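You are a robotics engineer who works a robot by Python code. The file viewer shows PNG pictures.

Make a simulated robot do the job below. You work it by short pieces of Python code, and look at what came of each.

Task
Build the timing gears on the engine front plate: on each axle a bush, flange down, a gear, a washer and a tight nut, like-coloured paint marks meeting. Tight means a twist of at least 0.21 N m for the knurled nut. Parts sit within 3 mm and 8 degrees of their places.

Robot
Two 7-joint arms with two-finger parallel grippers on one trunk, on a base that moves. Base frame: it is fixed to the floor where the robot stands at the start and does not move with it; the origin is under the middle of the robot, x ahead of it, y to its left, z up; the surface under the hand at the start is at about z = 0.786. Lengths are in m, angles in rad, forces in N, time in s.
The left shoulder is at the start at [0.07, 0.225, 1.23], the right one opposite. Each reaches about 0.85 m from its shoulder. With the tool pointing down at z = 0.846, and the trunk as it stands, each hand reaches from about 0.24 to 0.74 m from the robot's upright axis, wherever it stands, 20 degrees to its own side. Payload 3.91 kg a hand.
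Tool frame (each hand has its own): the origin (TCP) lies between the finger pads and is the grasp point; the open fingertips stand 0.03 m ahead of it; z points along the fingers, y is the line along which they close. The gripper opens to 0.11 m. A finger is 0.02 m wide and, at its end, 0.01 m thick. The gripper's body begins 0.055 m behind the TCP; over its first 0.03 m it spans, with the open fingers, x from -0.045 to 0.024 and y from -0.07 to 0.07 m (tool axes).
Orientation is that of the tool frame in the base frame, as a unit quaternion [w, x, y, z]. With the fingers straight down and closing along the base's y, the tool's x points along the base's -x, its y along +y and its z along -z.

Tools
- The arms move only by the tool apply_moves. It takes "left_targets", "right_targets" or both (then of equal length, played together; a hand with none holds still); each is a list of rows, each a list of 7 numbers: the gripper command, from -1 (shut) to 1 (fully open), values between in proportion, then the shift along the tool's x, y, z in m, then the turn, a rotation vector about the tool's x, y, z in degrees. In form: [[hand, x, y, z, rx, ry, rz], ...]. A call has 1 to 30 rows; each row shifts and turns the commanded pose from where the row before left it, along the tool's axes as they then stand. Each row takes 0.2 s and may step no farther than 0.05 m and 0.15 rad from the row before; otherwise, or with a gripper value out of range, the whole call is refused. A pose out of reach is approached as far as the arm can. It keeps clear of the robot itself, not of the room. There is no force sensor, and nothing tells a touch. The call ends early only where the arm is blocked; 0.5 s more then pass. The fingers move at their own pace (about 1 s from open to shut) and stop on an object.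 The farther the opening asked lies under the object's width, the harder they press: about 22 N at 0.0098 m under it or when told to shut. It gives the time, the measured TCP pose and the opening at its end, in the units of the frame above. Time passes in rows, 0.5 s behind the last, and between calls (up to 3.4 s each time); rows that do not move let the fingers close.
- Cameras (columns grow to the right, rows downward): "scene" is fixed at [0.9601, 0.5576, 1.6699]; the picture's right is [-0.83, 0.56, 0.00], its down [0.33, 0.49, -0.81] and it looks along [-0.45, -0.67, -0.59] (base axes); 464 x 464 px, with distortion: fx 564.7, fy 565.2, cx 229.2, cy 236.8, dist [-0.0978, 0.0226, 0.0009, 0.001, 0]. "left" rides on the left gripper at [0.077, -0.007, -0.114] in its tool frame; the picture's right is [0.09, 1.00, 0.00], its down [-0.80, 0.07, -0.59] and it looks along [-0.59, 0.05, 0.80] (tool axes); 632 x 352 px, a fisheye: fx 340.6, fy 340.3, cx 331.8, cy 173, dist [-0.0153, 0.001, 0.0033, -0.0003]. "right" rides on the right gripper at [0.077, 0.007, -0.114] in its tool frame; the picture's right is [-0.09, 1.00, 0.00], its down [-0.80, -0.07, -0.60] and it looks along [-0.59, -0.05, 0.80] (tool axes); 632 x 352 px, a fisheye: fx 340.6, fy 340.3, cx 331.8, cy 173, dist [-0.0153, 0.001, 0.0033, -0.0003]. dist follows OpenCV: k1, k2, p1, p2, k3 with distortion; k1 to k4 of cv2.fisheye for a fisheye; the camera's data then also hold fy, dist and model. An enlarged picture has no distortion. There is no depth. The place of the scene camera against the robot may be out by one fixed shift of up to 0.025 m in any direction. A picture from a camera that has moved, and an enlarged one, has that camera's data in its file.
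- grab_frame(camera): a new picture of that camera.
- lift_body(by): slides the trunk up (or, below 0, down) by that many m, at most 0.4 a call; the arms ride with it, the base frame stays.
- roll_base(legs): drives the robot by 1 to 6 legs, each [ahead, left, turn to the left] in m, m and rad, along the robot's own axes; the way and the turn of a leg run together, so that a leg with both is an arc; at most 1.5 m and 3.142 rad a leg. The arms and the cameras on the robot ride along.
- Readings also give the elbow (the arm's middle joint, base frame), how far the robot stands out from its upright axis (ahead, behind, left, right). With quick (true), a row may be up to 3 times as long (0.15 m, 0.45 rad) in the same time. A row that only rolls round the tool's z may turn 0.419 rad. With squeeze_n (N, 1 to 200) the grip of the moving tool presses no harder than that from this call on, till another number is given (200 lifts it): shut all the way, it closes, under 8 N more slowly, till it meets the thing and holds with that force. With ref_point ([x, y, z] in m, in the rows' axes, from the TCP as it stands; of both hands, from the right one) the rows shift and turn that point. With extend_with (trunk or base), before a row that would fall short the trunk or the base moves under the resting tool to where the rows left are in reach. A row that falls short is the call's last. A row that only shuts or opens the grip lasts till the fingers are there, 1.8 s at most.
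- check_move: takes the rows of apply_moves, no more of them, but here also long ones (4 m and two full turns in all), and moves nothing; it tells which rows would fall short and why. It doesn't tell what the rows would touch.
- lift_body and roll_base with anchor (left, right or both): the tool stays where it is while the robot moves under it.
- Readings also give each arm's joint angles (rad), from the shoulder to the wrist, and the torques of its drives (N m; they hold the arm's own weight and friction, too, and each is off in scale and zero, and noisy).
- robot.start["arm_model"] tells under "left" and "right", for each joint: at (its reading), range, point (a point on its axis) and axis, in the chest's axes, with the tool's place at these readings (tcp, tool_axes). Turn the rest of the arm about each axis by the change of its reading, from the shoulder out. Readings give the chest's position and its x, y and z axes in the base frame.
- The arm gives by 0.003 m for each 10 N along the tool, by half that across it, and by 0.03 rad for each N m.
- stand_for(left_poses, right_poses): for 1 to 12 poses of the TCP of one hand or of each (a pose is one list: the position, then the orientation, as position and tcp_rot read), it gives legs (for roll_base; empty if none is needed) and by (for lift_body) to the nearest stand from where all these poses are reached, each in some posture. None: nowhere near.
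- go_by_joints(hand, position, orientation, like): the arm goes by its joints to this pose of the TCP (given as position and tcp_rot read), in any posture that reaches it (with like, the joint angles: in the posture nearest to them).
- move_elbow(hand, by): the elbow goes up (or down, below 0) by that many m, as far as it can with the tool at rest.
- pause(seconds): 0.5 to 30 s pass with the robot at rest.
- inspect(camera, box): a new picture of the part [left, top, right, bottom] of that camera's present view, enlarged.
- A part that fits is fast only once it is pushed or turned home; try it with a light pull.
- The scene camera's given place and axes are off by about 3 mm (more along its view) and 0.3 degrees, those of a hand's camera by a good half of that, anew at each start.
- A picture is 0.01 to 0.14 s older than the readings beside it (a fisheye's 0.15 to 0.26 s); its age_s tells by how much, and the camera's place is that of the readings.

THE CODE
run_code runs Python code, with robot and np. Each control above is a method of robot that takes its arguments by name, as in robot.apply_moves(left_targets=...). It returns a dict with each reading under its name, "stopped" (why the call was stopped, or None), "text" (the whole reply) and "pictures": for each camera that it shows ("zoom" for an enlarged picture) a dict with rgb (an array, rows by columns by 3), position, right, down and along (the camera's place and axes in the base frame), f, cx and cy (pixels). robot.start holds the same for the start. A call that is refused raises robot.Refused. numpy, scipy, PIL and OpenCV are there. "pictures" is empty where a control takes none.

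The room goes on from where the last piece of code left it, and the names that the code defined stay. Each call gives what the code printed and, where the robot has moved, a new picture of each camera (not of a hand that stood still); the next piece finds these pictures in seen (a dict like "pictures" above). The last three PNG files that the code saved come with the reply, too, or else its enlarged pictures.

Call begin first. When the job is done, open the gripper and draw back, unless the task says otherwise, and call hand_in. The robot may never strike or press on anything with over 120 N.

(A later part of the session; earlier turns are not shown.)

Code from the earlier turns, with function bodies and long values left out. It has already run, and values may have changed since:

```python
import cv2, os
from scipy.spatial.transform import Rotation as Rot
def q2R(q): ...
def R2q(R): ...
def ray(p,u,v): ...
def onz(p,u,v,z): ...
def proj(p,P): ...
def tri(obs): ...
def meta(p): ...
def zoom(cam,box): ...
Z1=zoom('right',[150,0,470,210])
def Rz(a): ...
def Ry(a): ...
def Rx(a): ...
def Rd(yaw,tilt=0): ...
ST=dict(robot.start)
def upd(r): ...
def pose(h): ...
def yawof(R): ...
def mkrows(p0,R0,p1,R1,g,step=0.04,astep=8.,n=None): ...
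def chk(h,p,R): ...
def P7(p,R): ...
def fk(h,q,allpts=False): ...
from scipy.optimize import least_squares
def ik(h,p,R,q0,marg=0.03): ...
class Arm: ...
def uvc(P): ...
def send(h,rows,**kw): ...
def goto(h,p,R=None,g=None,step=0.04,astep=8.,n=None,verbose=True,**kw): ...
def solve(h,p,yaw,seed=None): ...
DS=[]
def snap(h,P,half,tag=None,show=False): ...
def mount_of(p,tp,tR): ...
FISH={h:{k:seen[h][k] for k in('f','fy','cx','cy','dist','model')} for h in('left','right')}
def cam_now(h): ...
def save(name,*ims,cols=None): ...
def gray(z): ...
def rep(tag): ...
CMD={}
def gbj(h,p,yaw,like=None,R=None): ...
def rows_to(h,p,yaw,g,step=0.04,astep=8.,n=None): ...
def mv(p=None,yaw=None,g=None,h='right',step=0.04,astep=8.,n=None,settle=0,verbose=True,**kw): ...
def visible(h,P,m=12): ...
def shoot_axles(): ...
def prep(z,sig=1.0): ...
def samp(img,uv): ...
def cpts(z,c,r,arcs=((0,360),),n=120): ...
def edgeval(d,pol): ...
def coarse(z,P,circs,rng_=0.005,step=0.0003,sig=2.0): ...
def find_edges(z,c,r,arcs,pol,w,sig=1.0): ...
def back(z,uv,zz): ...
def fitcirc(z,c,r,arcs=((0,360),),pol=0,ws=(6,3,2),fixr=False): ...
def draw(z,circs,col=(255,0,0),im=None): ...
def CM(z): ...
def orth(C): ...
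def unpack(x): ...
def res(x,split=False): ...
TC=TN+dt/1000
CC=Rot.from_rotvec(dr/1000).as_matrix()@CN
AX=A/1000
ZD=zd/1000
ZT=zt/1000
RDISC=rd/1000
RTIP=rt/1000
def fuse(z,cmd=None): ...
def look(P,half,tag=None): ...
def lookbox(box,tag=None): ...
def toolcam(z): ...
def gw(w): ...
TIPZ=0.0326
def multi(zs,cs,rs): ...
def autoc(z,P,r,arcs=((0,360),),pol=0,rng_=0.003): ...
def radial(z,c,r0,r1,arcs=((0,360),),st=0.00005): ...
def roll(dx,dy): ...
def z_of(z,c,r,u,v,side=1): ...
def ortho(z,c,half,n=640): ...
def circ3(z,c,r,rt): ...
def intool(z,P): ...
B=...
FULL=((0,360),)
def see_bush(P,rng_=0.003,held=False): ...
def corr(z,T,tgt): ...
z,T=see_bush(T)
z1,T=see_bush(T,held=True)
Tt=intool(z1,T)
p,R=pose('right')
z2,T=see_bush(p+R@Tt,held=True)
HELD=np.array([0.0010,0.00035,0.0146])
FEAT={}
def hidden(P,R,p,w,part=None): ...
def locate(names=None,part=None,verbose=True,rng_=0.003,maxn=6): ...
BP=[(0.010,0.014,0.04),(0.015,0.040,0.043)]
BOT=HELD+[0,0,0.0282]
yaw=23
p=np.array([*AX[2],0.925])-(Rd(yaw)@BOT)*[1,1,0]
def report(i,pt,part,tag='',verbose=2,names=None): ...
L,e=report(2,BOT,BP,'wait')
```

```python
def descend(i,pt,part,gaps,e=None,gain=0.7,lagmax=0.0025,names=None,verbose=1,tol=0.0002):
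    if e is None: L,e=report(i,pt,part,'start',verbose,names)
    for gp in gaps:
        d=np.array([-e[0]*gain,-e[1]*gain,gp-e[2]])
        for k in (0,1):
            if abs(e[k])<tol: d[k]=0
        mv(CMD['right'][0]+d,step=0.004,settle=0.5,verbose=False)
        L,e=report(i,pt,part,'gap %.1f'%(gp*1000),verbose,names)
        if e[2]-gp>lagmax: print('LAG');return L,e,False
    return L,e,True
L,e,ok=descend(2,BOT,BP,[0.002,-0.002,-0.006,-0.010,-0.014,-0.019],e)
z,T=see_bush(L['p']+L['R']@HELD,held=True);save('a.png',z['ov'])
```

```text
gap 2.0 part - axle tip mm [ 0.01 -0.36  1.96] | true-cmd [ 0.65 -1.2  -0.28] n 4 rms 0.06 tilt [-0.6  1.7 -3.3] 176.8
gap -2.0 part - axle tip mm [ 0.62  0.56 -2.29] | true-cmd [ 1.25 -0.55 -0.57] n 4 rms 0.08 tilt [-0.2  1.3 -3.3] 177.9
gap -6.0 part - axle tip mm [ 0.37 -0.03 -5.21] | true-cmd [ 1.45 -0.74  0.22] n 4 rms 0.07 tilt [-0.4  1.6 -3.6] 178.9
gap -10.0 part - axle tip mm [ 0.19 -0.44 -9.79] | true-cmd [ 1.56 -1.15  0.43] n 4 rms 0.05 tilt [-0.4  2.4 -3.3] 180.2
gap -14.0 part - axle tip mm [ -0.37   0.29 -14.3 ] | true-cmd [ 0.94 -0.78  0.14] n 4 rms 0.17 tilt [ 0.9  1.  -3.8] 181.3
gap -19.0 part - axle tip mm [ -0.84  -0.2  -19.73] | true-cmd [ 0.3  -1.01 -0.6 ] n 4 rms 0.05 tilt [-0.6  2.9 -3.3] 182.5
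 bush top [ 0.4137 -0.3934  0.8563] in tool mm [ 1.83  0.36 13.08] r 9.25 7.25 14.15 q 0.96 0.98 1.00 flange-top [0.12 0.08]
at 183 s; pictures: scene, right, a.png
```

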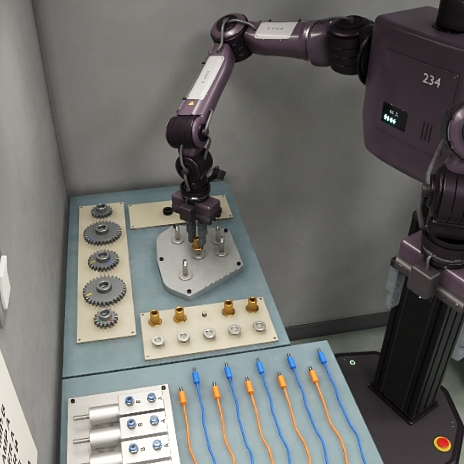

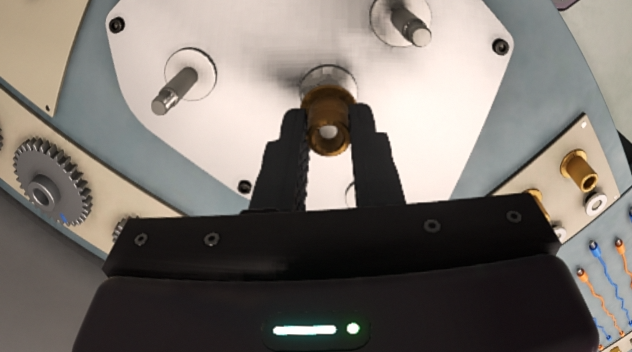

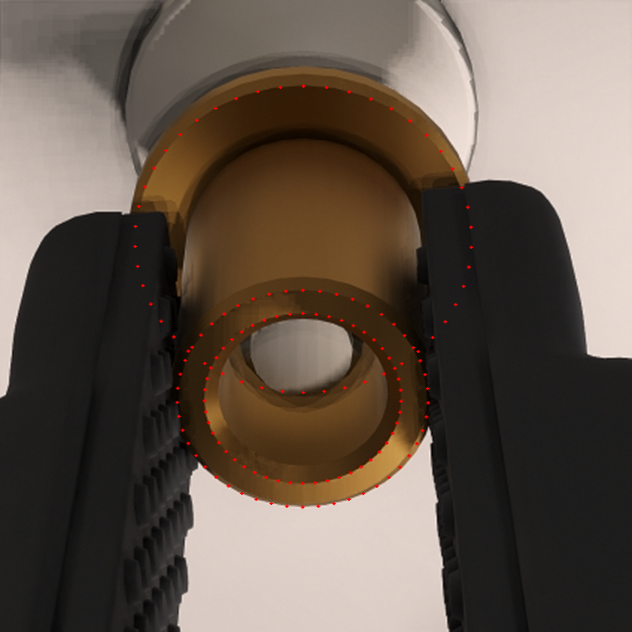

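```python
L,e,ok=descend(2,BOT,BP,[-0.026,-0.033,-0.040,-0.0435],e)
if ok:
    mv(g=gw(0.034),settle=0.5,verbose=False)
    mv(CMD['right'][0]+[0,0,0.05],step=0.015,settle=0.5)
    L=locate(verbose=2)
    z,T=see_bush([*AX[2],ZD+0.0282]);print('top z by own localisation',(L['p']+L['R']@intool(z,T)-[*AX[2],ZD])*1000)
    save('a.png',z['ov'])
```

```text
gap -26.0 part - axle tip mm [ -0.04  -0.23 -25.04] | true-cmd [ 0.63 -1.16  0.36] n 4 rms 0.05 tilt [-1.1  5.9 -4.1] 183.7
gap -33.0 part - axle tip mm [ -0.19   0.24 -33.45] | true-cmd [ 0.28 -0.95 -0.09] n 5 rms 0.18 tilt [ 1.3  1.  -2.8] 184.9
gap -40.0 part - axle tip mm [ -0.21   0.23 -39.8 ] | true-cmd [ 0.29 -0.76  0.11] n 5 rms 0.16 tilt [ 0.5  1.7 -3.4] 186.1
gap -43.5 part - axle tip mm [ -0.34   0.24 -42.36] | true-cmd [ 0.08 -0.51  1.25] n 4 rms 0.06 tilt [-1.5  3.5 -3.2] 187.1
right cmd [ 0.4148 -0.3921  0.8963] yaw 23.0 err mm [ 1.   0.4 -0.3] rot [ 0.07  0.25 -0.27] w 0.0337 t 190.2
  feats ['t2', 't1', 'd2', 't3', 'd4', 'd3'] of 6 res [ 0.02 -0.07 -0.05 -0.02  0.01  0.17  0.   -0.1   0.02 -0.05 -0.    0.13] x [ 0.57  0.26 -0.15 -2.02  0.26  0.6 ]
 bush top [ 0.4134 -0.3926  0.8332] in tool mm [ 2.26 -0.33 63.32] r 9.31 7.40 14.28 q 0.84 0.79 1.00 flange-top [-0.14  0.03]
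top z by own localisation [-0.1387  0.2538 30.1413]
at 190 s; pictures: scene, right, a.png
```

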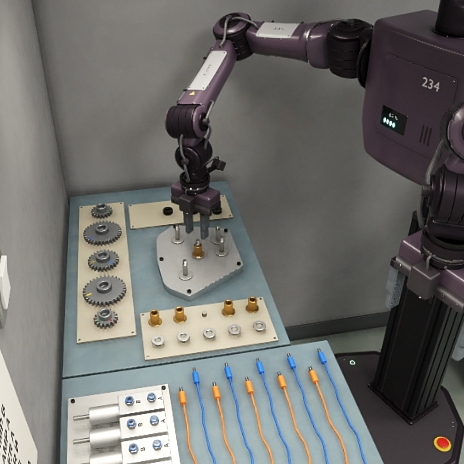

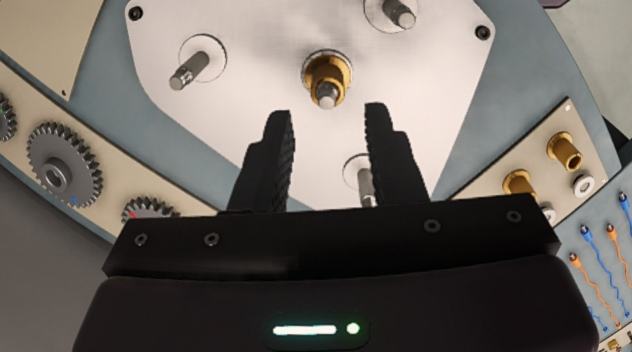

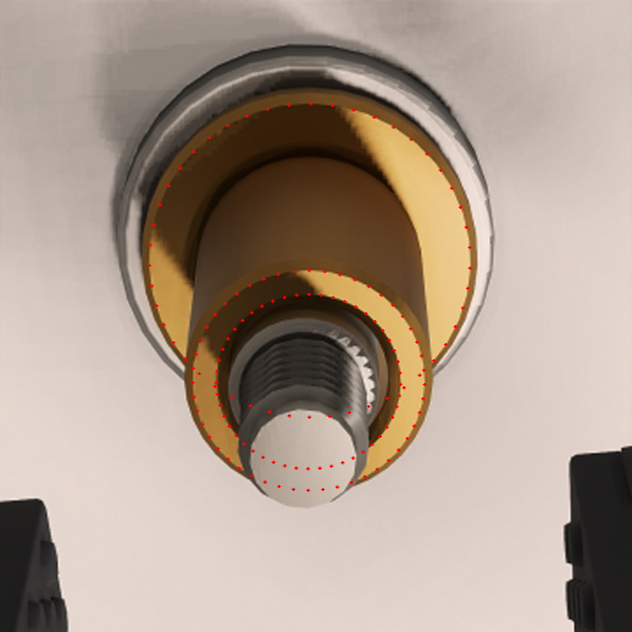

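```python
LB=0.030
def nvis(p,yaw,w,part,names=None):
    R=Rd(yaw);C=R@CC;cn=dict(FISH['right'],position=p+R@TC,right=C[:,0],down=C[:,1],along=C[:,2]);out=[]
    for nm in (names or FEAT):
        P,r,arcs,pol=FEAT[nm];uv=proj(cn,P)[0];m=r/np.linalg.norm(P-cn['position'])*340
        if not(m+14<uv[0]<618-m and m+10<uv[1]<205): continue
        a0=np.arctan2(cn['position'][1]-P[1],cn['position'][0]-P[0])
        aa=[a for lo,hi in arcs for a in np.arange(lo,hi,10)]
        ok=[a for a in aa if not hidden(P+r*np.array([np.cos(a0+np.radians(a+5)),np.sin(a0+np.radians(a+5)),0]),R,p,w,part)]
        if len(ok)>=(14 if r>0.008 else 34): out.append(nm)
    return out
for i in (0,1,3,4):
    for yaw in (-15,23,68,113,158,203,248,290):
        print(i,yaw,nvis(np.array([*AX[i],0.895]),yaw,0.019,BP),nvis(np.array([*AX[i],0.86]),yaw,0.019,BP))
def held_bush(Tt):
    p,R=pose('right');z,T=see_bush(p+R@Tt,held=True)
    return z,T
def pick_bush(k,yaw=23):
    mv([B[k,0],B[k,1],0.915],yaw,g=gw(0.04),verbose=False)
    mv([B[k,0],B[k,1],0.858],step=0.03,settle=0.5,verbose=False)
    z,T=see_bush(B[k],0.004)
    assert np.linalg.norm(T-B[k])<0.005
    p=corr(z,T,[0,0,0.015]);mv([p[0],p[1],0.850],verbose=False);mv(p,step=0.012,settle=0.5,verbose=False)
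    for it in range(3):
        z,T=see_bush(T);t=intool(z,T)
        if abs(t[0])<0.0012 and abs(t[1])<0.0006: break
        p=corr(z,T,[0,0,0.015]);mv(CMD['right'][0]+0.7*(p-CMD['right'][0]),settle=0.5,verbose=False)
    mv(g=gw(0.024),verbose=False);mv(g=-1,settle=0.5)
    assert 0.017<ST['right_gripper_width']<0.0205
    z1,T1=see_bush(T,held=True)
    tt=np.array([t[0],0.00035,t[2]])
    mv(CMD['right'][0]+[0,0,0.024],step=0.012,verbose=False);mv([*CMD['right'][0][:2],0.92],verbose=False)
    print('held',tt*1000,'seen',intool(z1,T1)*1000)
    return tt,z1
HELD,z1=pick_bush(3)
upd(robot.pause(seconds=0.5));z2,_=held_bush(HELD)
save('a.png',z1['ov'],z2['ov'])
```

```text
0 -15 ['d0', 'd1', 't1'] ['d0', 't0', 'd1', 't1']
0 23 ['d0', 'd1', 'd2', 'd3', 't3'] ['d0', 't0', 'd3']
0 68 ['d0', 't1', 'd2', 'd3', 't3'] ['d0', 't0', 'd3', 't3']
0 113 ['d0', 'd2', 't2', 'd4', 't4'] ['d0', 't0', 'd2', 't2', 'd4', 't4']
0 158 ['d0', 'd1', 't1'] ['d0', 't0', 'd1', 't1', 't2']
0 203 ['d0', 't1'] ['d0', 't0', 'd1', 't1']
0 248 ['d0', 'd3', 't3'] ['d0', 't0', 't1', 't2', 'd3', 't3']
0 290 ['d0', 't1', 'd2', 't2', 'd4', 't4'] ['d0', 't0', 't1', 'd2', 't2', 'd4']
1 -15 ['d0', 't0', 'd1'] ['d0', 't0', 'd1', 't1', 'd2']
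1 23 ['t0', 'd1', 'd3', 't3'] ['d0', 't0', 'd1', 't1', 'd3', 't3']
1 68 ['d1', 'd2', 't2', 'd4'] ['t0', 'd1', 't1', 'd2', 't2', 't3']
1 113 ['t0', 'd1', 't2', 'd4', 't4'] ['t0', 'd1', 't1', 't2', 'd4', 't4']
1 158 ['d0', 't0', 'd1'] ['d0', 't0', 'd1', 't1']
1 203 ['d0', 'd1', 't2', 'd3', 't3'] ['d1', 't1', 't2', 'd3', 't3']
1 248 ['t0', 'd1', 'd2', 't2', 'd3'] ['d1', 't1', 'd2', 't2', 'd3']
1 290 ['d1', 'd2', 'd4', 't4'] ['d1', 't1', 'd4', 't4']
3 -15 ['t2', 'd3', 'd4', 't4'] ['d2', 't2', 'd3', 't3', 'd4', 't4']
3 23 ['d1', 't1', 'd2', 't2', 'd3', 'd4'] ['d1', 't1', 'd2', 't2', 'd3', 't3']
3 68 ['d0', 't0', 'd1', 'd3'] ['d0', 't0', 'd1', 'd3', 't3']
3 113 ['d2', 'd3'] ['d3', 't3']
3 158 ['d2', 't2', 'd3', 'd4', 't4'] ['d2', 'd3', 't3', 'd4', 't4']
3 203 ['d0', 't0', 'd1', 't1', 'd2', 't2', 'd3'] ['d0', 'd1', 't1', 'd2', 't2', 'd3', 't3']
3 248 ['d0', 't0', 'd3'] ['d0', 't0', 't1', 'd3', 't3']
3 290 ['d3'] ['d3', 't3']
4 -15 ['t2', 'd3', 't3', 'd4'] ['t2', 'd3', 't3', 'd4', 't4']
4 23 ['d4'] ['d4', 't4']
4 68 ['d4'] ['d4', 't4']
4 113 ['d0', 't0', 'd1', 't1', 'd2', 't2', 'd4'] ['d0', 'd1', 't1', 'd2', 't2', 'd4', 't4']
4 158 ['d0', 'd2', 't2', 'd3', 't3', 'd4'] ['d2', 'd3', 't3', 'd4', 't4']
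4 203 ['d3', 'd4'] ['d4', 't4']
4 248 ['d1', 'd4'] ['d4', 't4']
4 290 ['d0', 't0', 'd1', 't1', 'd2', 't2', 'd4'] ['d0', 't0', 'd1', 't1', 'd2', 't2', 'd4', 't4']
right cmd [ 0.5568 -0.2364  0.915 ] yaw 23.0 err mm [ 4.   0.5 -3.1] rot [ 0.07  0.25 -0.27] w 0.0397 t 192.6
 bush top [ 0.5576 -0.2351  0.8142] in tool mm [ 0.31  1.3  41.24] r 9.17 7.30 14.10 q 0.96 0.99 1.00 flange-top [-0.03  0.04]
 bush top [ 0.5574 -0.2359  0.8146] in tool mm [-1.22  0.16 15.57] r 9.23 7.33 14.16 q 0.95 1.00 1.00 flange-top [-0.04  0.  ]
 bush top [ 0.5576 -0.2356  0.8145] in tool mm [-0.7  -0.97 15.65] r 9.19 7.31 14.12 q 0.90 0.97 1.00 flange-top [-0.04  0.04]
 bush top [ 0.5573 -0.2355  0.8148] in tool mm [-0.12 -0.34 14.64] r 9.22 7.34 14.16 q 0.93 0.97 0.98 flange-top [-0.03  0.01]
right cmd [ 0.5573 -0.2353  0.8309] yaw 23.0 err mm [ 1.3 -0.8 -0.4] rot [-0.18  0.31 -0.16] w 0.0182 t 200.9
 bush top [ 0.5578 -0.2356  0.8146] in tool mm [ 0.02  0.28 15.23] r 9.19 7.30 14.15 q 1.00 0.79 1.00 flange-top [0.04 0.14]
held [-0.1166  0.35   14.6409] seen [ 0.0213  0.285  15.2302]
 bush top [ 0.5567 -0.236   0.9063] in tool mm [ 0.94  0.34 13.49] r 9.26 7.26 14.15 q 1.00 0.90 1.00 flange-top [0.12 0.11]
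at 203 s; pictures: scene, right, a.png
```

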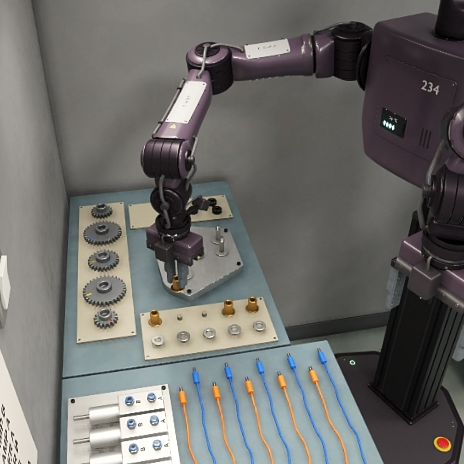

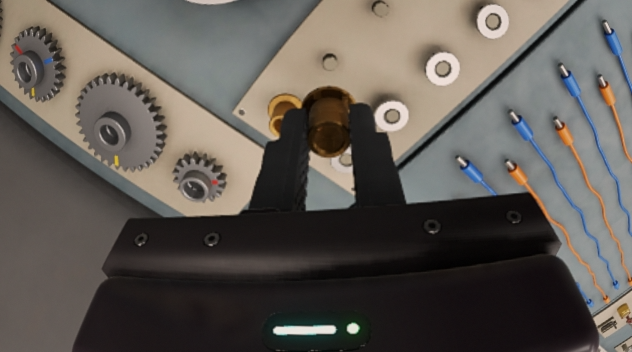

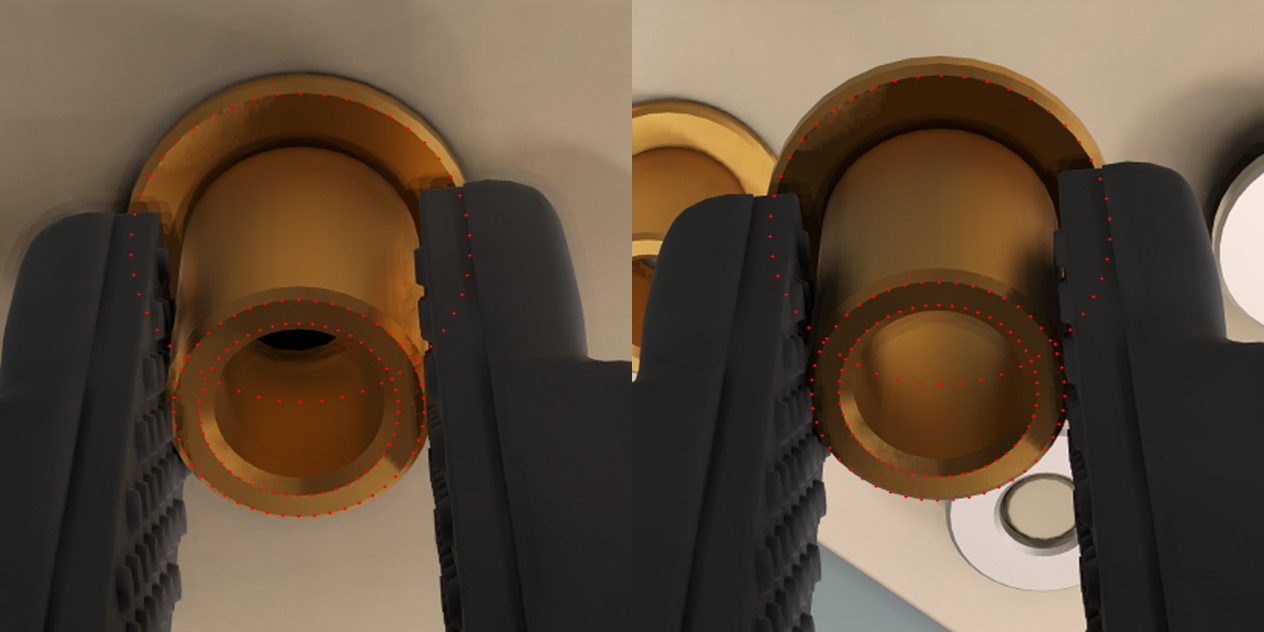

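```python
def refine_held(z,T,zt):
    t=intool(z,T);return TC+(t-TC)*(zt-TC[2])/(t[2]-TC[2])
def place_bush(i,yaw,HELD):
    BOT=HELD+[0,0,LB]
    p=np.array([*AX[i],0.925])-(Rd(yaw)@BOT)*[1,1,0]
    mv(p,yaw,verbose=False)
    p[2]=ZT+BOT[2]+0.014;mv(p,step=0.01,settle=0.5,verbose=False)
    L,e,ok=descend(i,BOT,BP,[0.009,0.005,0.002])
    assert ok and np.abs(e[:2]).max()<0.0013
    L,e,ok=descend(i,BOT,BP,[-0.002,-0.006,-0.0095,-0.013,-0.018,-0.026,-0.034,-0.040,-0.0437],e)
    z,T=see_bush(L['p']+L['R']@HELD,held=True);print(' held now',refine_held(z,T,HELD[2])*1000)
    if not ok: save('a.png',z['ov']);raise RuntimeError('lag')
    mv(g=gw(0.032),settle=0.5,verbose=False)
    mv(CMD['right'][0]+[0,0,0.05],step=0.015,settle=0.5,verbose=False)
    L=locate(verbose=2)
    z,T=see_bush([*AX[i],ZD+LB]);print('top relative to disc',(L['p']+L['R']@intool(z,T)-[*AX[i],ZD])*1000)
    mv([*CMD['right'][0][:2],0.92],verbose=False)
    return z
HELD=refine_held(z2,_,0.0149);print(HELD)
z=place_bush(4,113,HELD);save('a.png',z['ov'])
```

```text
[0.0001 0.0003 0.0149]
start part - axle tip mm [ 0.29 -1.24 12.34] | true-cmd [ 0.52 -1.14 -1.67] n 6 rms 0.06 tilt [-2.3  5.  -1.9] 207.6
gap 9.0 part - axle tip mm [-0.26 -0.15  9.43] | true-cmd [ 0.17 -0.91 -1.24] n 6 rms 0.06 tilt [-2.4  4.9 -2. ] 208.5
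gap 5.0 part - axle tip mm [-0.56 -0.67  4.87] | true-cmd [-0.29 -1.46 -1.37] n 6 rms 0.07 tilt [-1.9  5.5 -2. ] 209.8
gap 2.0 part - axle tip mm [ 0.44 -0.73  2.01] | true-cmd [ 0.3  -2.   -1.36] n 6 rms 0.07 tilt [-1.6  5.2 -2.1] 210.8
gap -2.0 part - axle tip mm [-0.06  0.9  -1.52] | true-cmd [ 0.1  -0.85 -0.87] n 6 rms 0.07 tilt [-2.5  4.9 -1.5] 212.0
gap -6.0 part - axle tip mm [ 0.27  0.47 -6.16] | true-cmd [ 0.43 -0.66 -1.04] n 6 rms 0.07 tilt [-2.2  4.9 -1.6] 213.3
gap -9.5 part - axle tip mm [-0.2  -0.26 -9.53] | true-cmd [ 0.11 -1.07 -1.07] n 6 rms 0.07 tilt [-1.9  4.1 -1.8] 214.5
gap -13.0 part - axle tip mm [  0.02  -0.1  -13.03] | true-cmd [ 0.22 -1.08 -1.1 ] n 6 rms 0.07 tilt [-2.1  4.7 -1.7] 215.6
gap -18.0 part - axle tip mm [ -0.11  -0.38 -17.91] | true-cmd [ 0.1  -1.37 -1.01] n 6 rms 0.07 tilt [-2.   5.  -1.3] 216.7
gap -26.0 part - axle tip mm [  0.41  -0.18 -25.8 ] | true-cmd [ 0.61 -1.42 -0.81] n 6 rms 0.07 tilt [-2.4  4.8 -2.1] 218.1
gap -34.0 part - axle tip mm [ -0.13  -0.56 -33.31] | true-cmd [ 0.27 -1.79 -0.13] n 6 rms 0.06 tilt [-2.4  2.9 -0.8] 219.5
gap -40.0 part - axle tip mm [  0.3   -0.15 -39.98] | true-cmd [ 0.77 -1.76 -0.11] n 6 rms 0.05 tilt [-2.8  4.4 -0.6] 220.6
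gap -43.7 part - axle tip mm [  0.09  -0.3  -43.14] | true-cmd [ 0.68 -1.76  0.46] n 6 rms 0.04 tilt [-6.1  2.4 -1.7] 221.8
 bush top [ 0.481  -0.3421  0.8352] in tool mm [ 0.95  0.27 13.56] r 9.29 7.26 14.15 q 0.78 0.81 0.95 flange-top [-0.28 -0.01]
 held now [ 0.1494  0.1951 14.9   ]
  feats ['t4', 'd4', 't2', 'd2', 't1', 'd1'] of 6 res [ 0.01 -0.06 -0.03  0.08 -0.04 -0.07  0.05  0.05 -0.07 -0.04  0.07  0.04] x [-0.24 -0.24 -0.2  -2.21  0.8  -0.46]
 bush top [ 0.4804 -0.3416  0.833 ] in tool mm [ 1.42  0.43 65.91] r 9.20 7.32 14.15 q 0.87 0.84 1.00 flange-top [ 0.01 -0.02]
top relative to disc [-0.2902 -0.0221 29.7533]
at 226 s; pictures: scene, right, a.png
```

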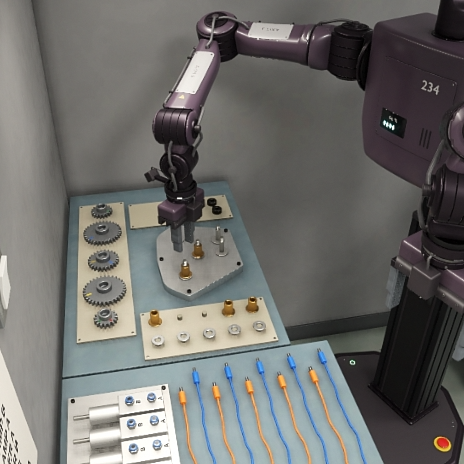

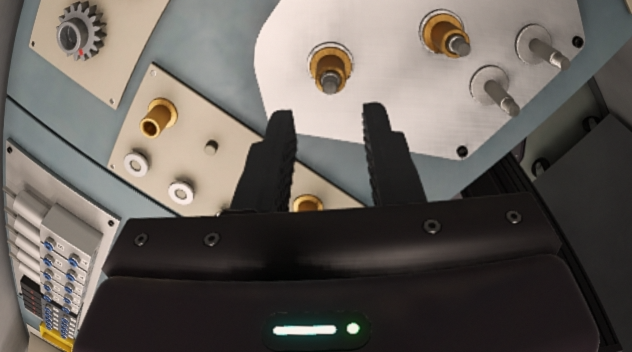

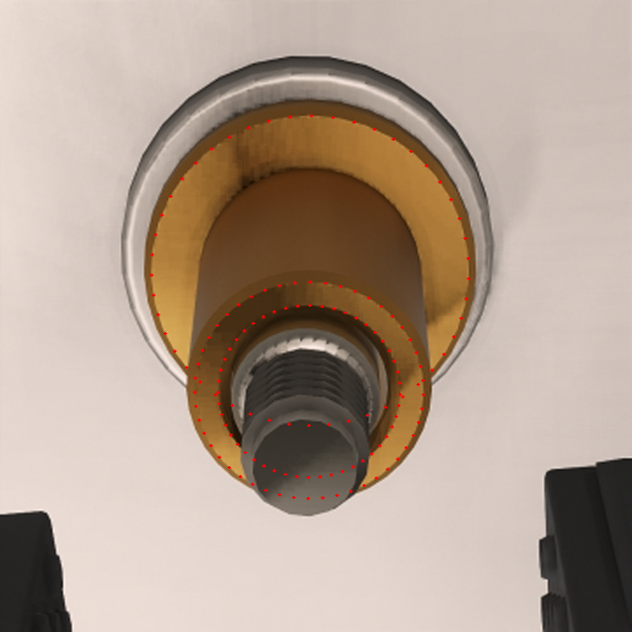

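```python
def do_bush(k,i,yaw):
    HELD,z1=pick_bush(k)
    upd(robot.pause(seconds=0.5));z2,T=held_bush(HELD)
    H=refine_held(z2,T,HELD[2]);print('H',H*1000)
    assert np.linalg.norm(H-HELD)<0.001
    return z2,place_bush(i,yaw,H)
za,zb=do_bush(4,3,23);save('a.png',za['ov'],zb['ov'])
```

```text
bush top [ 0.6089 -0.257   0.8147] in tool mm [-2.33  1.14 42.23] r 9.20 7.33 14.15 q 0.91 0.99 0.98 flange-top [-0.09  0.01]
 bush top [ 0.6079 -0.2563  0.8156] in tool mm [ 1.44 -0.35 14.72] r 9.27 7.31 14.12 q 0.93 0.97 0.98 flange-top [-0.14 -0.08]
 bush top [ 0.6076 -0.2564  0.8166] in tool mm [ 0.55  0.15 14.57] r 9.28 7.32 14.12 q 0.91 0.97 0.98 flange-top [-0.12 -0.09]
right cmd [ 0.6074 -0.2567  0.831 ] yaw 23.0 err mm [0.3 0.4 1. ] rot [ 0.34  0.07 -0.27] w 0.0187 t 236.2
 bush top [ 0.6066 -0.257   0.8169] in tool mm [ 1.29  0.39 13.85] r 9.22 7.22 14.15 q 1.00 0.78 0.97 flange-top [0.28 0.18]
held [ 0.5465  0.35   14.5733] seen [ 1.2881  0.3921 13.8494]
 bush top [ 0.6078 -0.2564  0.9033] in tool mm [ 1.22  0.42 13.9 ] r 9.25 7.26 14.15 q 0.99 1.00 1.00 flange-top [ 0.14 -0.04]
H [ 0.8206  0.3795 14.5733]
start part - axle tip mm [ 0.62 -0.45 14.5 ] | true-cmd [ 0.75 -0.36  0.5 ] n 6 rms 0.06 tilt [-2.1  3.  -5. ] 242.5
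gap 9.0 part - axle tip mm [-0.89  0.18  8.66] | true-cmd [-0.33 -0.03  0.15] n 6 rms 0.06 tilt [-2.5  3.  -4.9] 243.9
gap 5.0 part - axle tip mm [-0.09 -0.27  5.58] | true-cmd [-0.13 -0.45  0.73] n 6 rms 0.06 tilt [-3.1  3.4 -4.8] 244.9
gap 2.0 part - axle tip mm [-0.62  0.25  1.53] | true-cmd [-0.68 -0.14  0.26] n 6 rms 0.06 tilt [-2.7  3.  -4.8] 245.9
gap -2.0 part - axle tip mm [-0.5   0.13 -2.5 ] | true-cmd [-1.01 -0.12 -0.24] n 5 rms 0.06 tilt [-2.   2.5 -5.5] 246.9
gap -6.0 part - axle tip mm [ 0.    0.07 -6.06] | true-cmd [-0.84 -0.15 -0.3 ] n 5 rms 0.05 tilt [-2.6  2.8 -5.4] 248.0
gap -9.5 part - axle tip mm [  0.69   0.75 -10.74] | true-cmd [-0.13  0.54 -1.54] n 5 rms 0.13 tilt [-2.7  3.6 -1.2] 248.9
gap -13.0 part - axle tip mm [  0.32  -0.05 -12.69] | true-cmd [-0.05  0.26 -1.23] n 5 rms 0.13 tilt [-2.6  2.9 -1.3] 249.9
gap -18.0 part - axle tip mm [ -0.18  -0.19 -17.25] | true-cmd [-0.18  0.06 -0.49] n 5 rms 0.11 tilt [-1.3  6.  -0.7] 251.0
gap -26.0 part - axle tip mm [ -0.3   -0.22 -26.26] | true-cmd [-0.28  0.08 -0.75] n 6 rms 0.12 tilt [-2.2  6.5 -1.5] 252.4
gap -34.0 part - axle tip mm [ -0.57  -0.56 -32.91] | true-cmd [-0.8  -0.38  0.35] n 6 rms 0.05 tilt [-3.2  5.6 -4.4] 253.7
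gap -40.0 part - axle tip mm [ -0.63  -0.21 -39.48] | true-cmd [-1.31 -0.34  0.87] n 5 rms 0.03 tilt [-4.9  4.7 -5.1] 254.9
gap -43.7 part - axle tip mm [ -0.4   -0.25 -43.19] | true-cmd [-1.49 -0.6   1.38] n 6 rms 0.12 tilt [-3.2  5.2 -3.1] 256.0
 bush top [ 0.4247 -0.4757  0.8344] in tool mm [ 1.52  0.45 13.31] r 9.24 7.20 14.15 q 0.78 0.87 0.90 flange-top [0.17 0.03]
 held now [ 0.769   0.3767 14.5733]
  feats ['t3', 'd3', 't2', 'd2', 't1', 'd1'] of 6 res [-0.03 -0.1   0.04  0.11  0.05 -0.06 -0.04  0.05  0.02  0.03 -0.04 -0.03] x [-0.49  0.18  0.12 -1.19 -0.34 -0.58]
 bush top [ 0.4253 -0.4761  0.8329] in tool mm [ 2.54 -0.08 61.96] r 9.20 7.31 14.15 q 0.86 0.78 0.95 flange-top [-0.02 -0.  ]
top relative to disc [ 0.042  -0.2739 30.174 ]
at 261 s; pictures: scene, right, a.png
```

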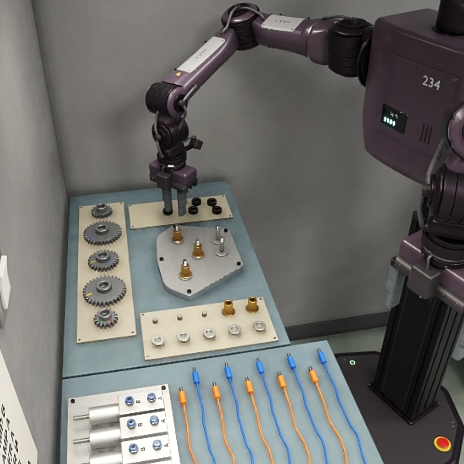

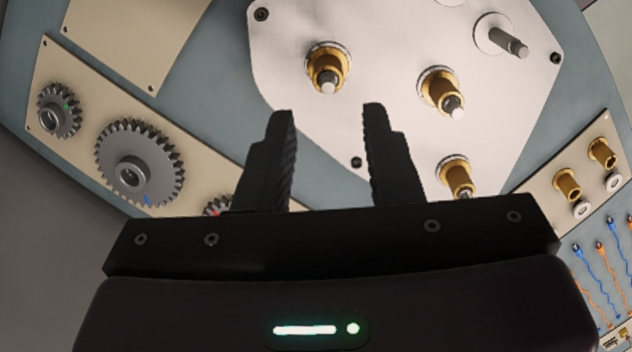

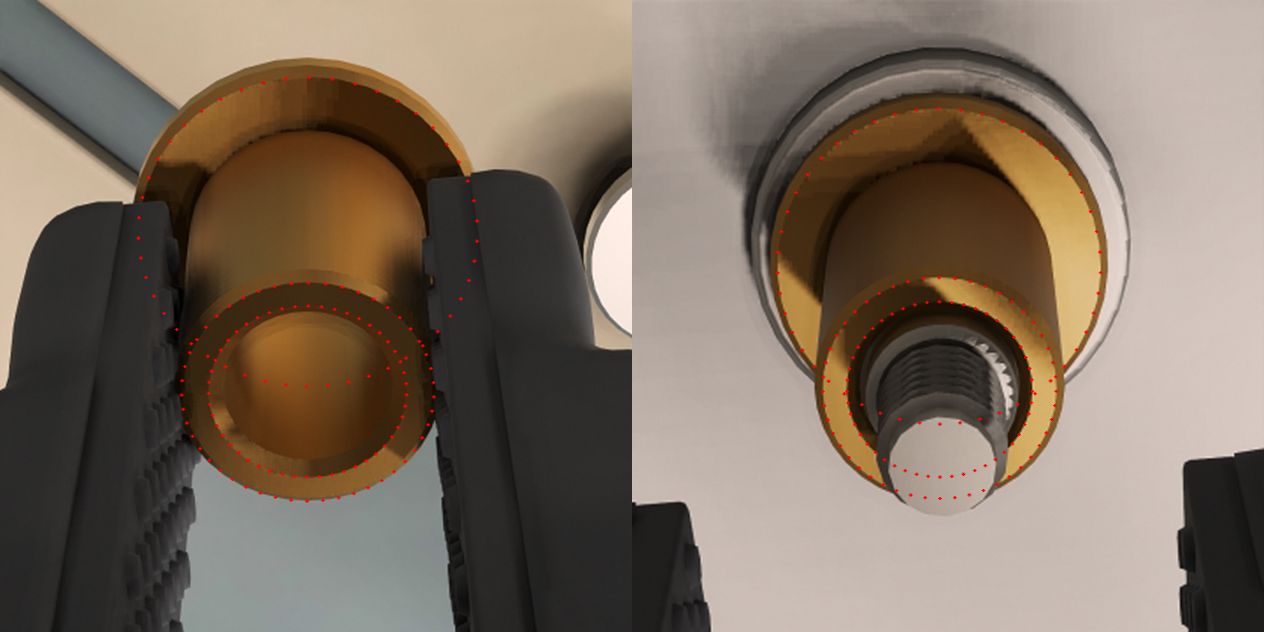

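```python
za,zb=do_bush(1,0,113)
print(uvc(ST['right_elbow']))
zc,zd_=do_bush(0,1,23);save('a.png',zb['ov'],zd_['ov'])
zs=zoom('scene',[160,215,240,295]);save('b.png',zs)
```

```text
right cmd [ 0.4568 -0.193   0.915 ] yaw 23.0 err mm [ 2.6  4.  -1.6] rot [-0.2  -0.16 -0.16] w 0.04 t 262.8
 bush top [ 0.4563 -0.1929  0.8148] in tool mm [ 4.04 -1.03 43.82] r 9.21 7.33 14.15 q 0.94 0.99 0.98 flange-top [-0.01  0.01]
 bush top [ 0.4558 -0.1942  0.8145] in tool mm [-0.98  0.31 14.84] r 9.17 7.24 14.02 q 0.94 1.00 0.98 flange-top [0.01 0.06]
right cmd [ 0.4536 -0.1955  0.8292] yaw 23.0 err mm [1.5 1.1 0.2] rot [-0.11 -0.02 -0.16] w 0.0186 t 269.0
 bush top [ 0.4557 -0.1947  0.8154] in tool mm [-0.91  0.35 13.83] r 9.27 7.29 14.15 q 0.96 0.99 0.97 flange-top [-0.06  0.04]
held [-0.9763  0.35   14.8365] seen [-0.9072  0.3464 13.8336]
 bush top [ 0.4537 -0.1944  0.9068] in tool mm [-0.78  0.35 13.65] r 9.29 7.30 14.15 q 0.90 0.99 0.97 flange-top [-0.09  0.03]
H [-1.511   0.2778 14.8365]
start part - axle tip mm [ 0.98 -0.52 13.72] | true-cmd [ 1.02 -0.42 -0.28] n 5 rms 0.06 tilt [-2.2  0.9 -2.8] 275.7
gap 9.0 part - axle tip mm [0.29 0.35 8.13] | true-cmd [ 1.01  0.08 -1.15] n 5 rms 0.05 tilt [-2.   0.7 -3.3] 276.8
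gap 5.0 part - axle tip mm [ 0.05 -0.2   5.85] | true-cmd [ 0.97 -0.23 -0.3 ] n 6 rms 0.05 tilt [-2.1  0.8 -3.5] 277.9
gap 2.0 part - axle tip mm [ 0.   -0.02  1.97] | true-cmd [ 0.94 -0.17 -0.34] n 5 rms 0.06 tilt [-2.6  1.  -3.4] 278.8
gap -2.0 part - axle tip mm [ 0.29  0.09 -1.82] | true-cmd [ 1.25 -0.08 -0.16] n 5 rms 0.06 tilt [-2.   1.5 -3.3] 279.8
gap -6.0 part - axle tip mm [ 0.02 -0.5  -6.32] | true-cmd [ 1.15 -0.67 -0.48] n 5 rms 0.07 tilt [-2.   1.  -3.6] 281.0
gap -9.5 part - axle tip mm [ 0.14 -0.33 -9.2 ] | true-cmd [ 1.26 -0.83 -0.18] n 5 rms 0.07 tilt [-2.4  0.7 -3.6] 282.0
gap -13.0 part - axle tip mm [  0.09  -0.22 -13.15] | true-cmd [ 1.22 -0.93 -0.34] n 5 rms 0.07 tilt [-2.8  0.8 -3.4] 283.0
gap -18.0 part - axle tip mm [  0.31  -0.15 -18.27] | true-cmd [ 1.45 -1.02 -0.61] n 5 rms 0.08 tilt [-2.5  1.2 -3.5] 284.2
gap -26.0 part - axle tip mm [ -0.1   -0.33 -25.32] | true-cmd [ 1.22 -1.11  0.08] n 5 rms 0.06 tilt [-4.6  0.2 -2.7] 285.4
gap -34.0 part - axle tip mm [  0.03  -0.16 -34.4 ] | true-cmd [ 1.39 -1.3  -0.33] n 6 rms 0.05 tilt [-1.9  1.3 -2.9] 286.9
gap -40.0 part - axle tip mm [  0.02  -0.21 -39.19] | true-cmd [ 1.33 -1.26  0.49] n 6 rms 0.06 tilt [-3.8 -0.  -2.9] 288.2
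gap -43.7 part - axle tip mm [ -0.14  -0.15 -43.96] | true-cmd [ 1.15 -1.35  0.23] n 5 rms 0.05 tilt [-3.9 -0.3 -4.7] 289.3
 bush top [ 0.3391 -0.4176  0.8349] in tool mm [-0.39  0.4  12.88] r 9.33 7.27 14.15 q 0.75 0.72 0.97 flange-top [-0.04 -0.17]
 held now [-1.5859  0.2906 14.8365]
  feats ['t0', 't2', 'd0', 'd1', 'd2', 't4'] of 6 res [-0.04 -0.05  0.03 -0.04  0.11  0.01 -0.02  0.05 -0.13  0.03  0.04  0.  ] x [ 1.14  0.49 -0.35 -1.79  0.06 -0.  ]
 bush top [ 0.338  -0.4172  0.8335] in tool mm [ 0.04 -0.41 64.38] r 9.23 7.34 14.18 q 0.93 0.88 1.00 flange-top [ 0.   -0.02]
top relative to disc [-0.2544 -0.135  30.176 ]
[ 0.3193 -0.4756  1.2925]
 bush top [ 0.4051 -0.1723  0.8143] in tool mm [ 2.78 -2.1  42.89] r 9.18 7.30 14.11 q 0.90 0.90 0.98 flange-top [-0.01  0.02]
 bush top [ 0.4048 -0.173   0.8156] in tool mm [ 1.13  1.34 13.6 ] r 9.30 7.32 14.14 q 0.93 0.99 1.00 flange-top [-0.17  0.01]
 bush top [ 0.4047 -0.1728  0.816 ] in tool mm [-0.5   0.64 13.95] r 9.23 7.26 14.05 q 0.95 0.97 0.98 flange-top [-0.08  0.05]
 bush top [ 0.4046 -0.1727  0.8161] in tool mm [-0.25  1.03 14.39] r 9.21 7.24 14.04 q 0.93 0.99 0.98 flange-top [-0.03  0.05]
right cmd [ 0.404  -0.1724  0.8322] yaw 23.0 err mm [ 0.9  0.8 -1.4] rot [ 0.09  0.14 -0.04] w 0.0185 t 304.9
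 bush top [ 0.4045 -0.1721  0.816 ] in tool mm [ 0.53  0.36 14.68] r 9.19 7.21 14.15 q 0.97 1.00 1.00 flange-top [0.23 0.14]
held [-0.2511  0.35   14.3913] seen [ 0.529   0.3644 14.677 ]
 bush top [ 0.4035 -0.1722  0.9045] in tool mm [ 0.62  0.39 14.47] r 9.20 7.22 14.15 q 0.99 0.99 1.00 flange-top [0.21 0.11]
H [ 0.669   0.399  14.3913]
start part - axle tip mm [ 1.82 -2.19 12.05] | true-cmd [ 1.88 -1.98 -1.95] n 5 rms 0.06 tilt [-4.9  1.4 -1.4] 311.3
gap 9.0 part - axle tip mm [ 0.01 -0.12  8.81] | true-cmd [ 1.31 -1.44 -2.13] n 6 rms 0.05 tilt [-4.8  0.7 -1.1] 312.5
gap 5.0 part - axle tip mm [0.23 0.4  5.05] | true-cmd [ 1.6  -0.88 -2.08] n 5 rms 0.07 tilt [-5.7  2.  -0.4] 313.5
gap 2.0 part - axle tip mm [0.05 0.17 2.69] | true-cmd [ 1.53 -0.88 -1.39] n 5 rms 0.07 tilt [-4.7  1.1 -1.3] 314.6
gap -2.0 part - axle tip mm [-0.4  -0.04 -1.66] | true-cmd [ 1.08 -1.08 -1.05] n 5 rms 0.06 tilt [-4.9  0.9 -0.7] 315.8
gap -6.0 part - axle tip mm [-0.44 -0.33 -5.77] | true-cmd [ 0.75 -1.39 -0.82] n 5 rms 0.08 tilt [-4.3  0.6 -1.3] 317.0
gap -9.5 part - axle tip mm [ 0.36 -0.01 -8.97] | true-cmd [ 1.32 -1.32 -0.29] n 5 rms 0.08 tilt [-4.2  2.4 -0.9] 318.2
gap -13.0 part - axle tip mm [ -0.82  -0.39 -13.45] | true-cmd [ 0.52 -1.73 -0.74] n 5 rms 0.18 tilt [-3.4  5.3 -1.6] 319.5
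gap -18.0 part - axle tip mm [ -0.8   -0.33 -17.96] | true-cmd [-0.   -1.89 -0.71] n 5 rms 0.18 tilt [-4.5  6.1 -2.4] 320.6
gap -26.0 part - axle tip mm [ -0.92  -0.05 -25.72] | true-cmd [-0.65 -1.8  -0.43] n 5 rms 0.18 tilt [-5.3  7.  -2.1] 322.0
gap -34.0 part - axle tip mm [ -0.93  -0.33 -34.15] | true-cmd [-1.21 -2.06 -0.58] n 6 rms 0.18 tilt [-5.7  8.9 -0.5] 323.6
gap -40.0 part - axle tip mm [ -1.41  -0.36 -39.27] | true-cmd [-2.3  -2.39  0.15] n 5 rms 0.40 tilt [-4.1  9.7 -1.4] 324.7
gap -43.7 part - axle tip mm [ -1.06  -0.58 -42.4 ] | true-cmd [-2.84 -2.82  1.44] n 4 rms 0.11 tilt [-5.2 11.9 -0.8] 325.9
 bush top [ 0.3578 -0.3694  0.834 ] in tool mm [ 1.06  0.42 13.78] r 9.16 7.11 14.15 q 0.74 0.72 0.97 flange-top [0.34 0.05]
 held now [ 0.6988  0.3875 14.3913]
  feats ['t1', 't0', 'd1', 't3', 'd3'] of 5 res [-0.01 -0.07 -0.01 -0.05  0.04  0.13 -0.02 -0.05  0.01  0.06] x [ 0.65 -1.22 -0.03 -3.39  0.21  0.14]
 bush top [ 0.3585 -0.3684  0.8329] in tool mm [ 4.18  1.62 63.93] r 9.20 7.30 14.14 q 0.88 0.78 1.00 flange-top [0.   0.05]
top relative to disc [ 0.2144 -0.2204 29.8608]
at 330 s; pictures: scene, right, a.png, b.png
```

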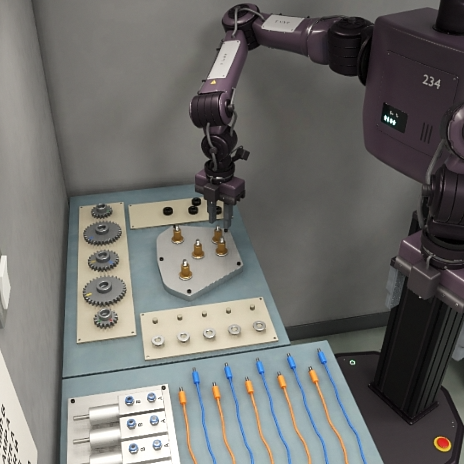

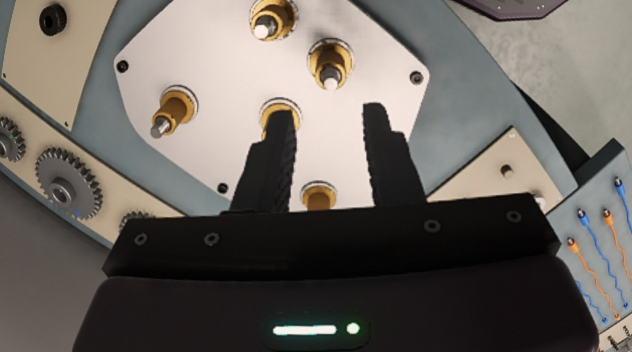

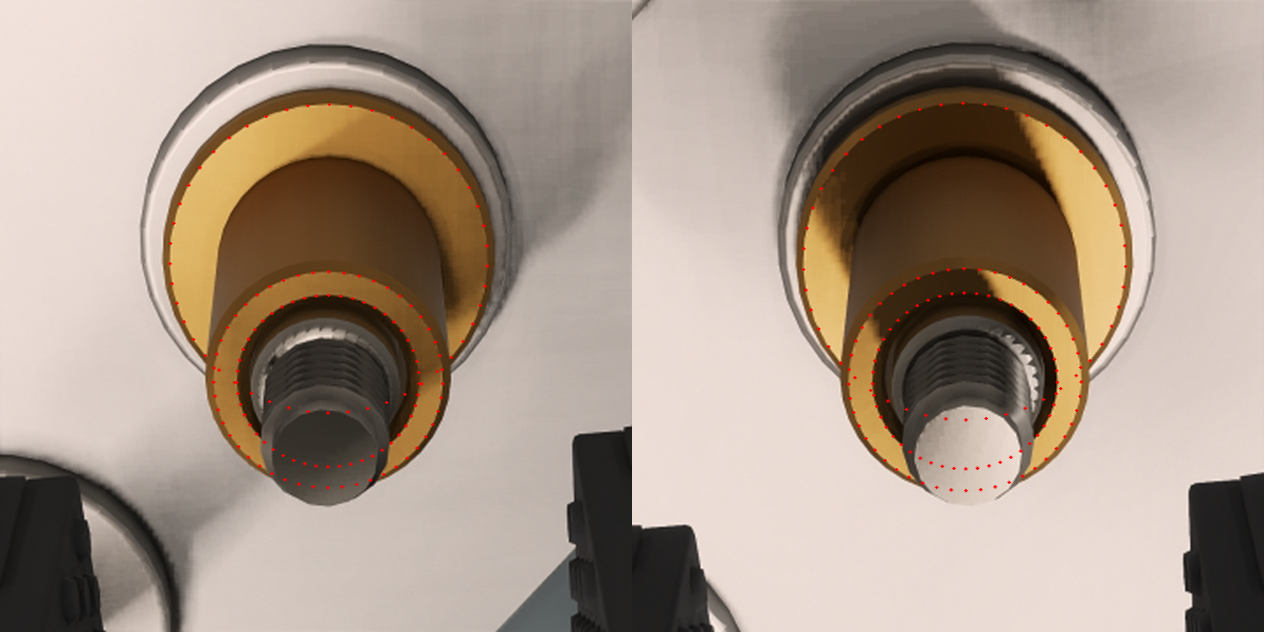

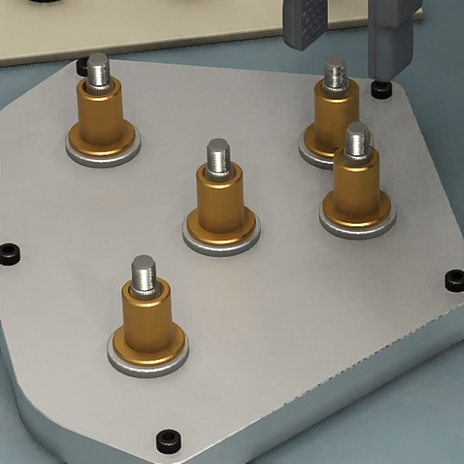

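```python
def relocate(z,L):
    z['p']=L['p'];z['R']=L['R'];z['position']=L['p']+L['R']@TC;C=L['R']@CC;z['right'],z['down'],z['along']=C.T;return z
for i in range(5): FEAT['d%d'%i]=(np.array([*AX[i],ZD]),RDISC,((-90,90),),-1)
SC0=np.array([onz(Z1,*uv,0.806) for uv in [(391,7),(597,83),(591,304),(420,314),(276,200)]]);print(SC0)
SZ={k:[] for k in range(5)}
mv(g=1,verbose=False)
for P,yaw in (([0.36,-0.40,0.93],0),([0.44,-0.42,0.93],0),([0.42,-0.42,0.93],90),([0.42,-0.36,0.93],90),([0.44,-0.40,0.93],180),([0.37,-0.40,0.93],180),([0.40,-0.38,0.93],270),([0.40,-0.45,0.93],270)):
    mv(P,yaw,settle=0.5,verbose=False);L=locate(verbose=1)
    for k in range(5):
        if visible('right',SC0[k],16) and not hidden(SC0[k],L['R'],L['p'],0.11): SZ[k].append(relocate(look(SC0[k],0.014),L))
    print(L['n'],round(L['rms'],2),[len(v) for v in SZ.values()])
save('a.png',*[cv2.resize(z['rgb'],(316,316)) for k in range(5) for z in (SZ[k]*4)[:4]],cols=4)
```

```text
[[ 0.3005 -0.4419  0.806 ]
 [ 0.3511 -0.3104  0.806 ]
 [ 0.5024 -0.292   0.806 ]
 [ 0.4983 -0.4308  0.806 ]
 [ 0.402  -0.5325  0.806 ]]
6 0.09 [0, 1, 0, 0, 1]
4 0.07 [0, 1, 0, 1, 2]
6 0.05 [1, 2, 0, 2, 2]
5 0.06 [1, 3, 1, 2, 2]
6 0.06 [1, 4, 1, 2, 3]
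5 0.05 [2, 5, 1, 2, 4]
6 0.24 [2, 5, 1, 2, 4]
4 0.07 [3, 5, 1, 3, 5]
at 348 s; pictures: scene, right, a.png
```

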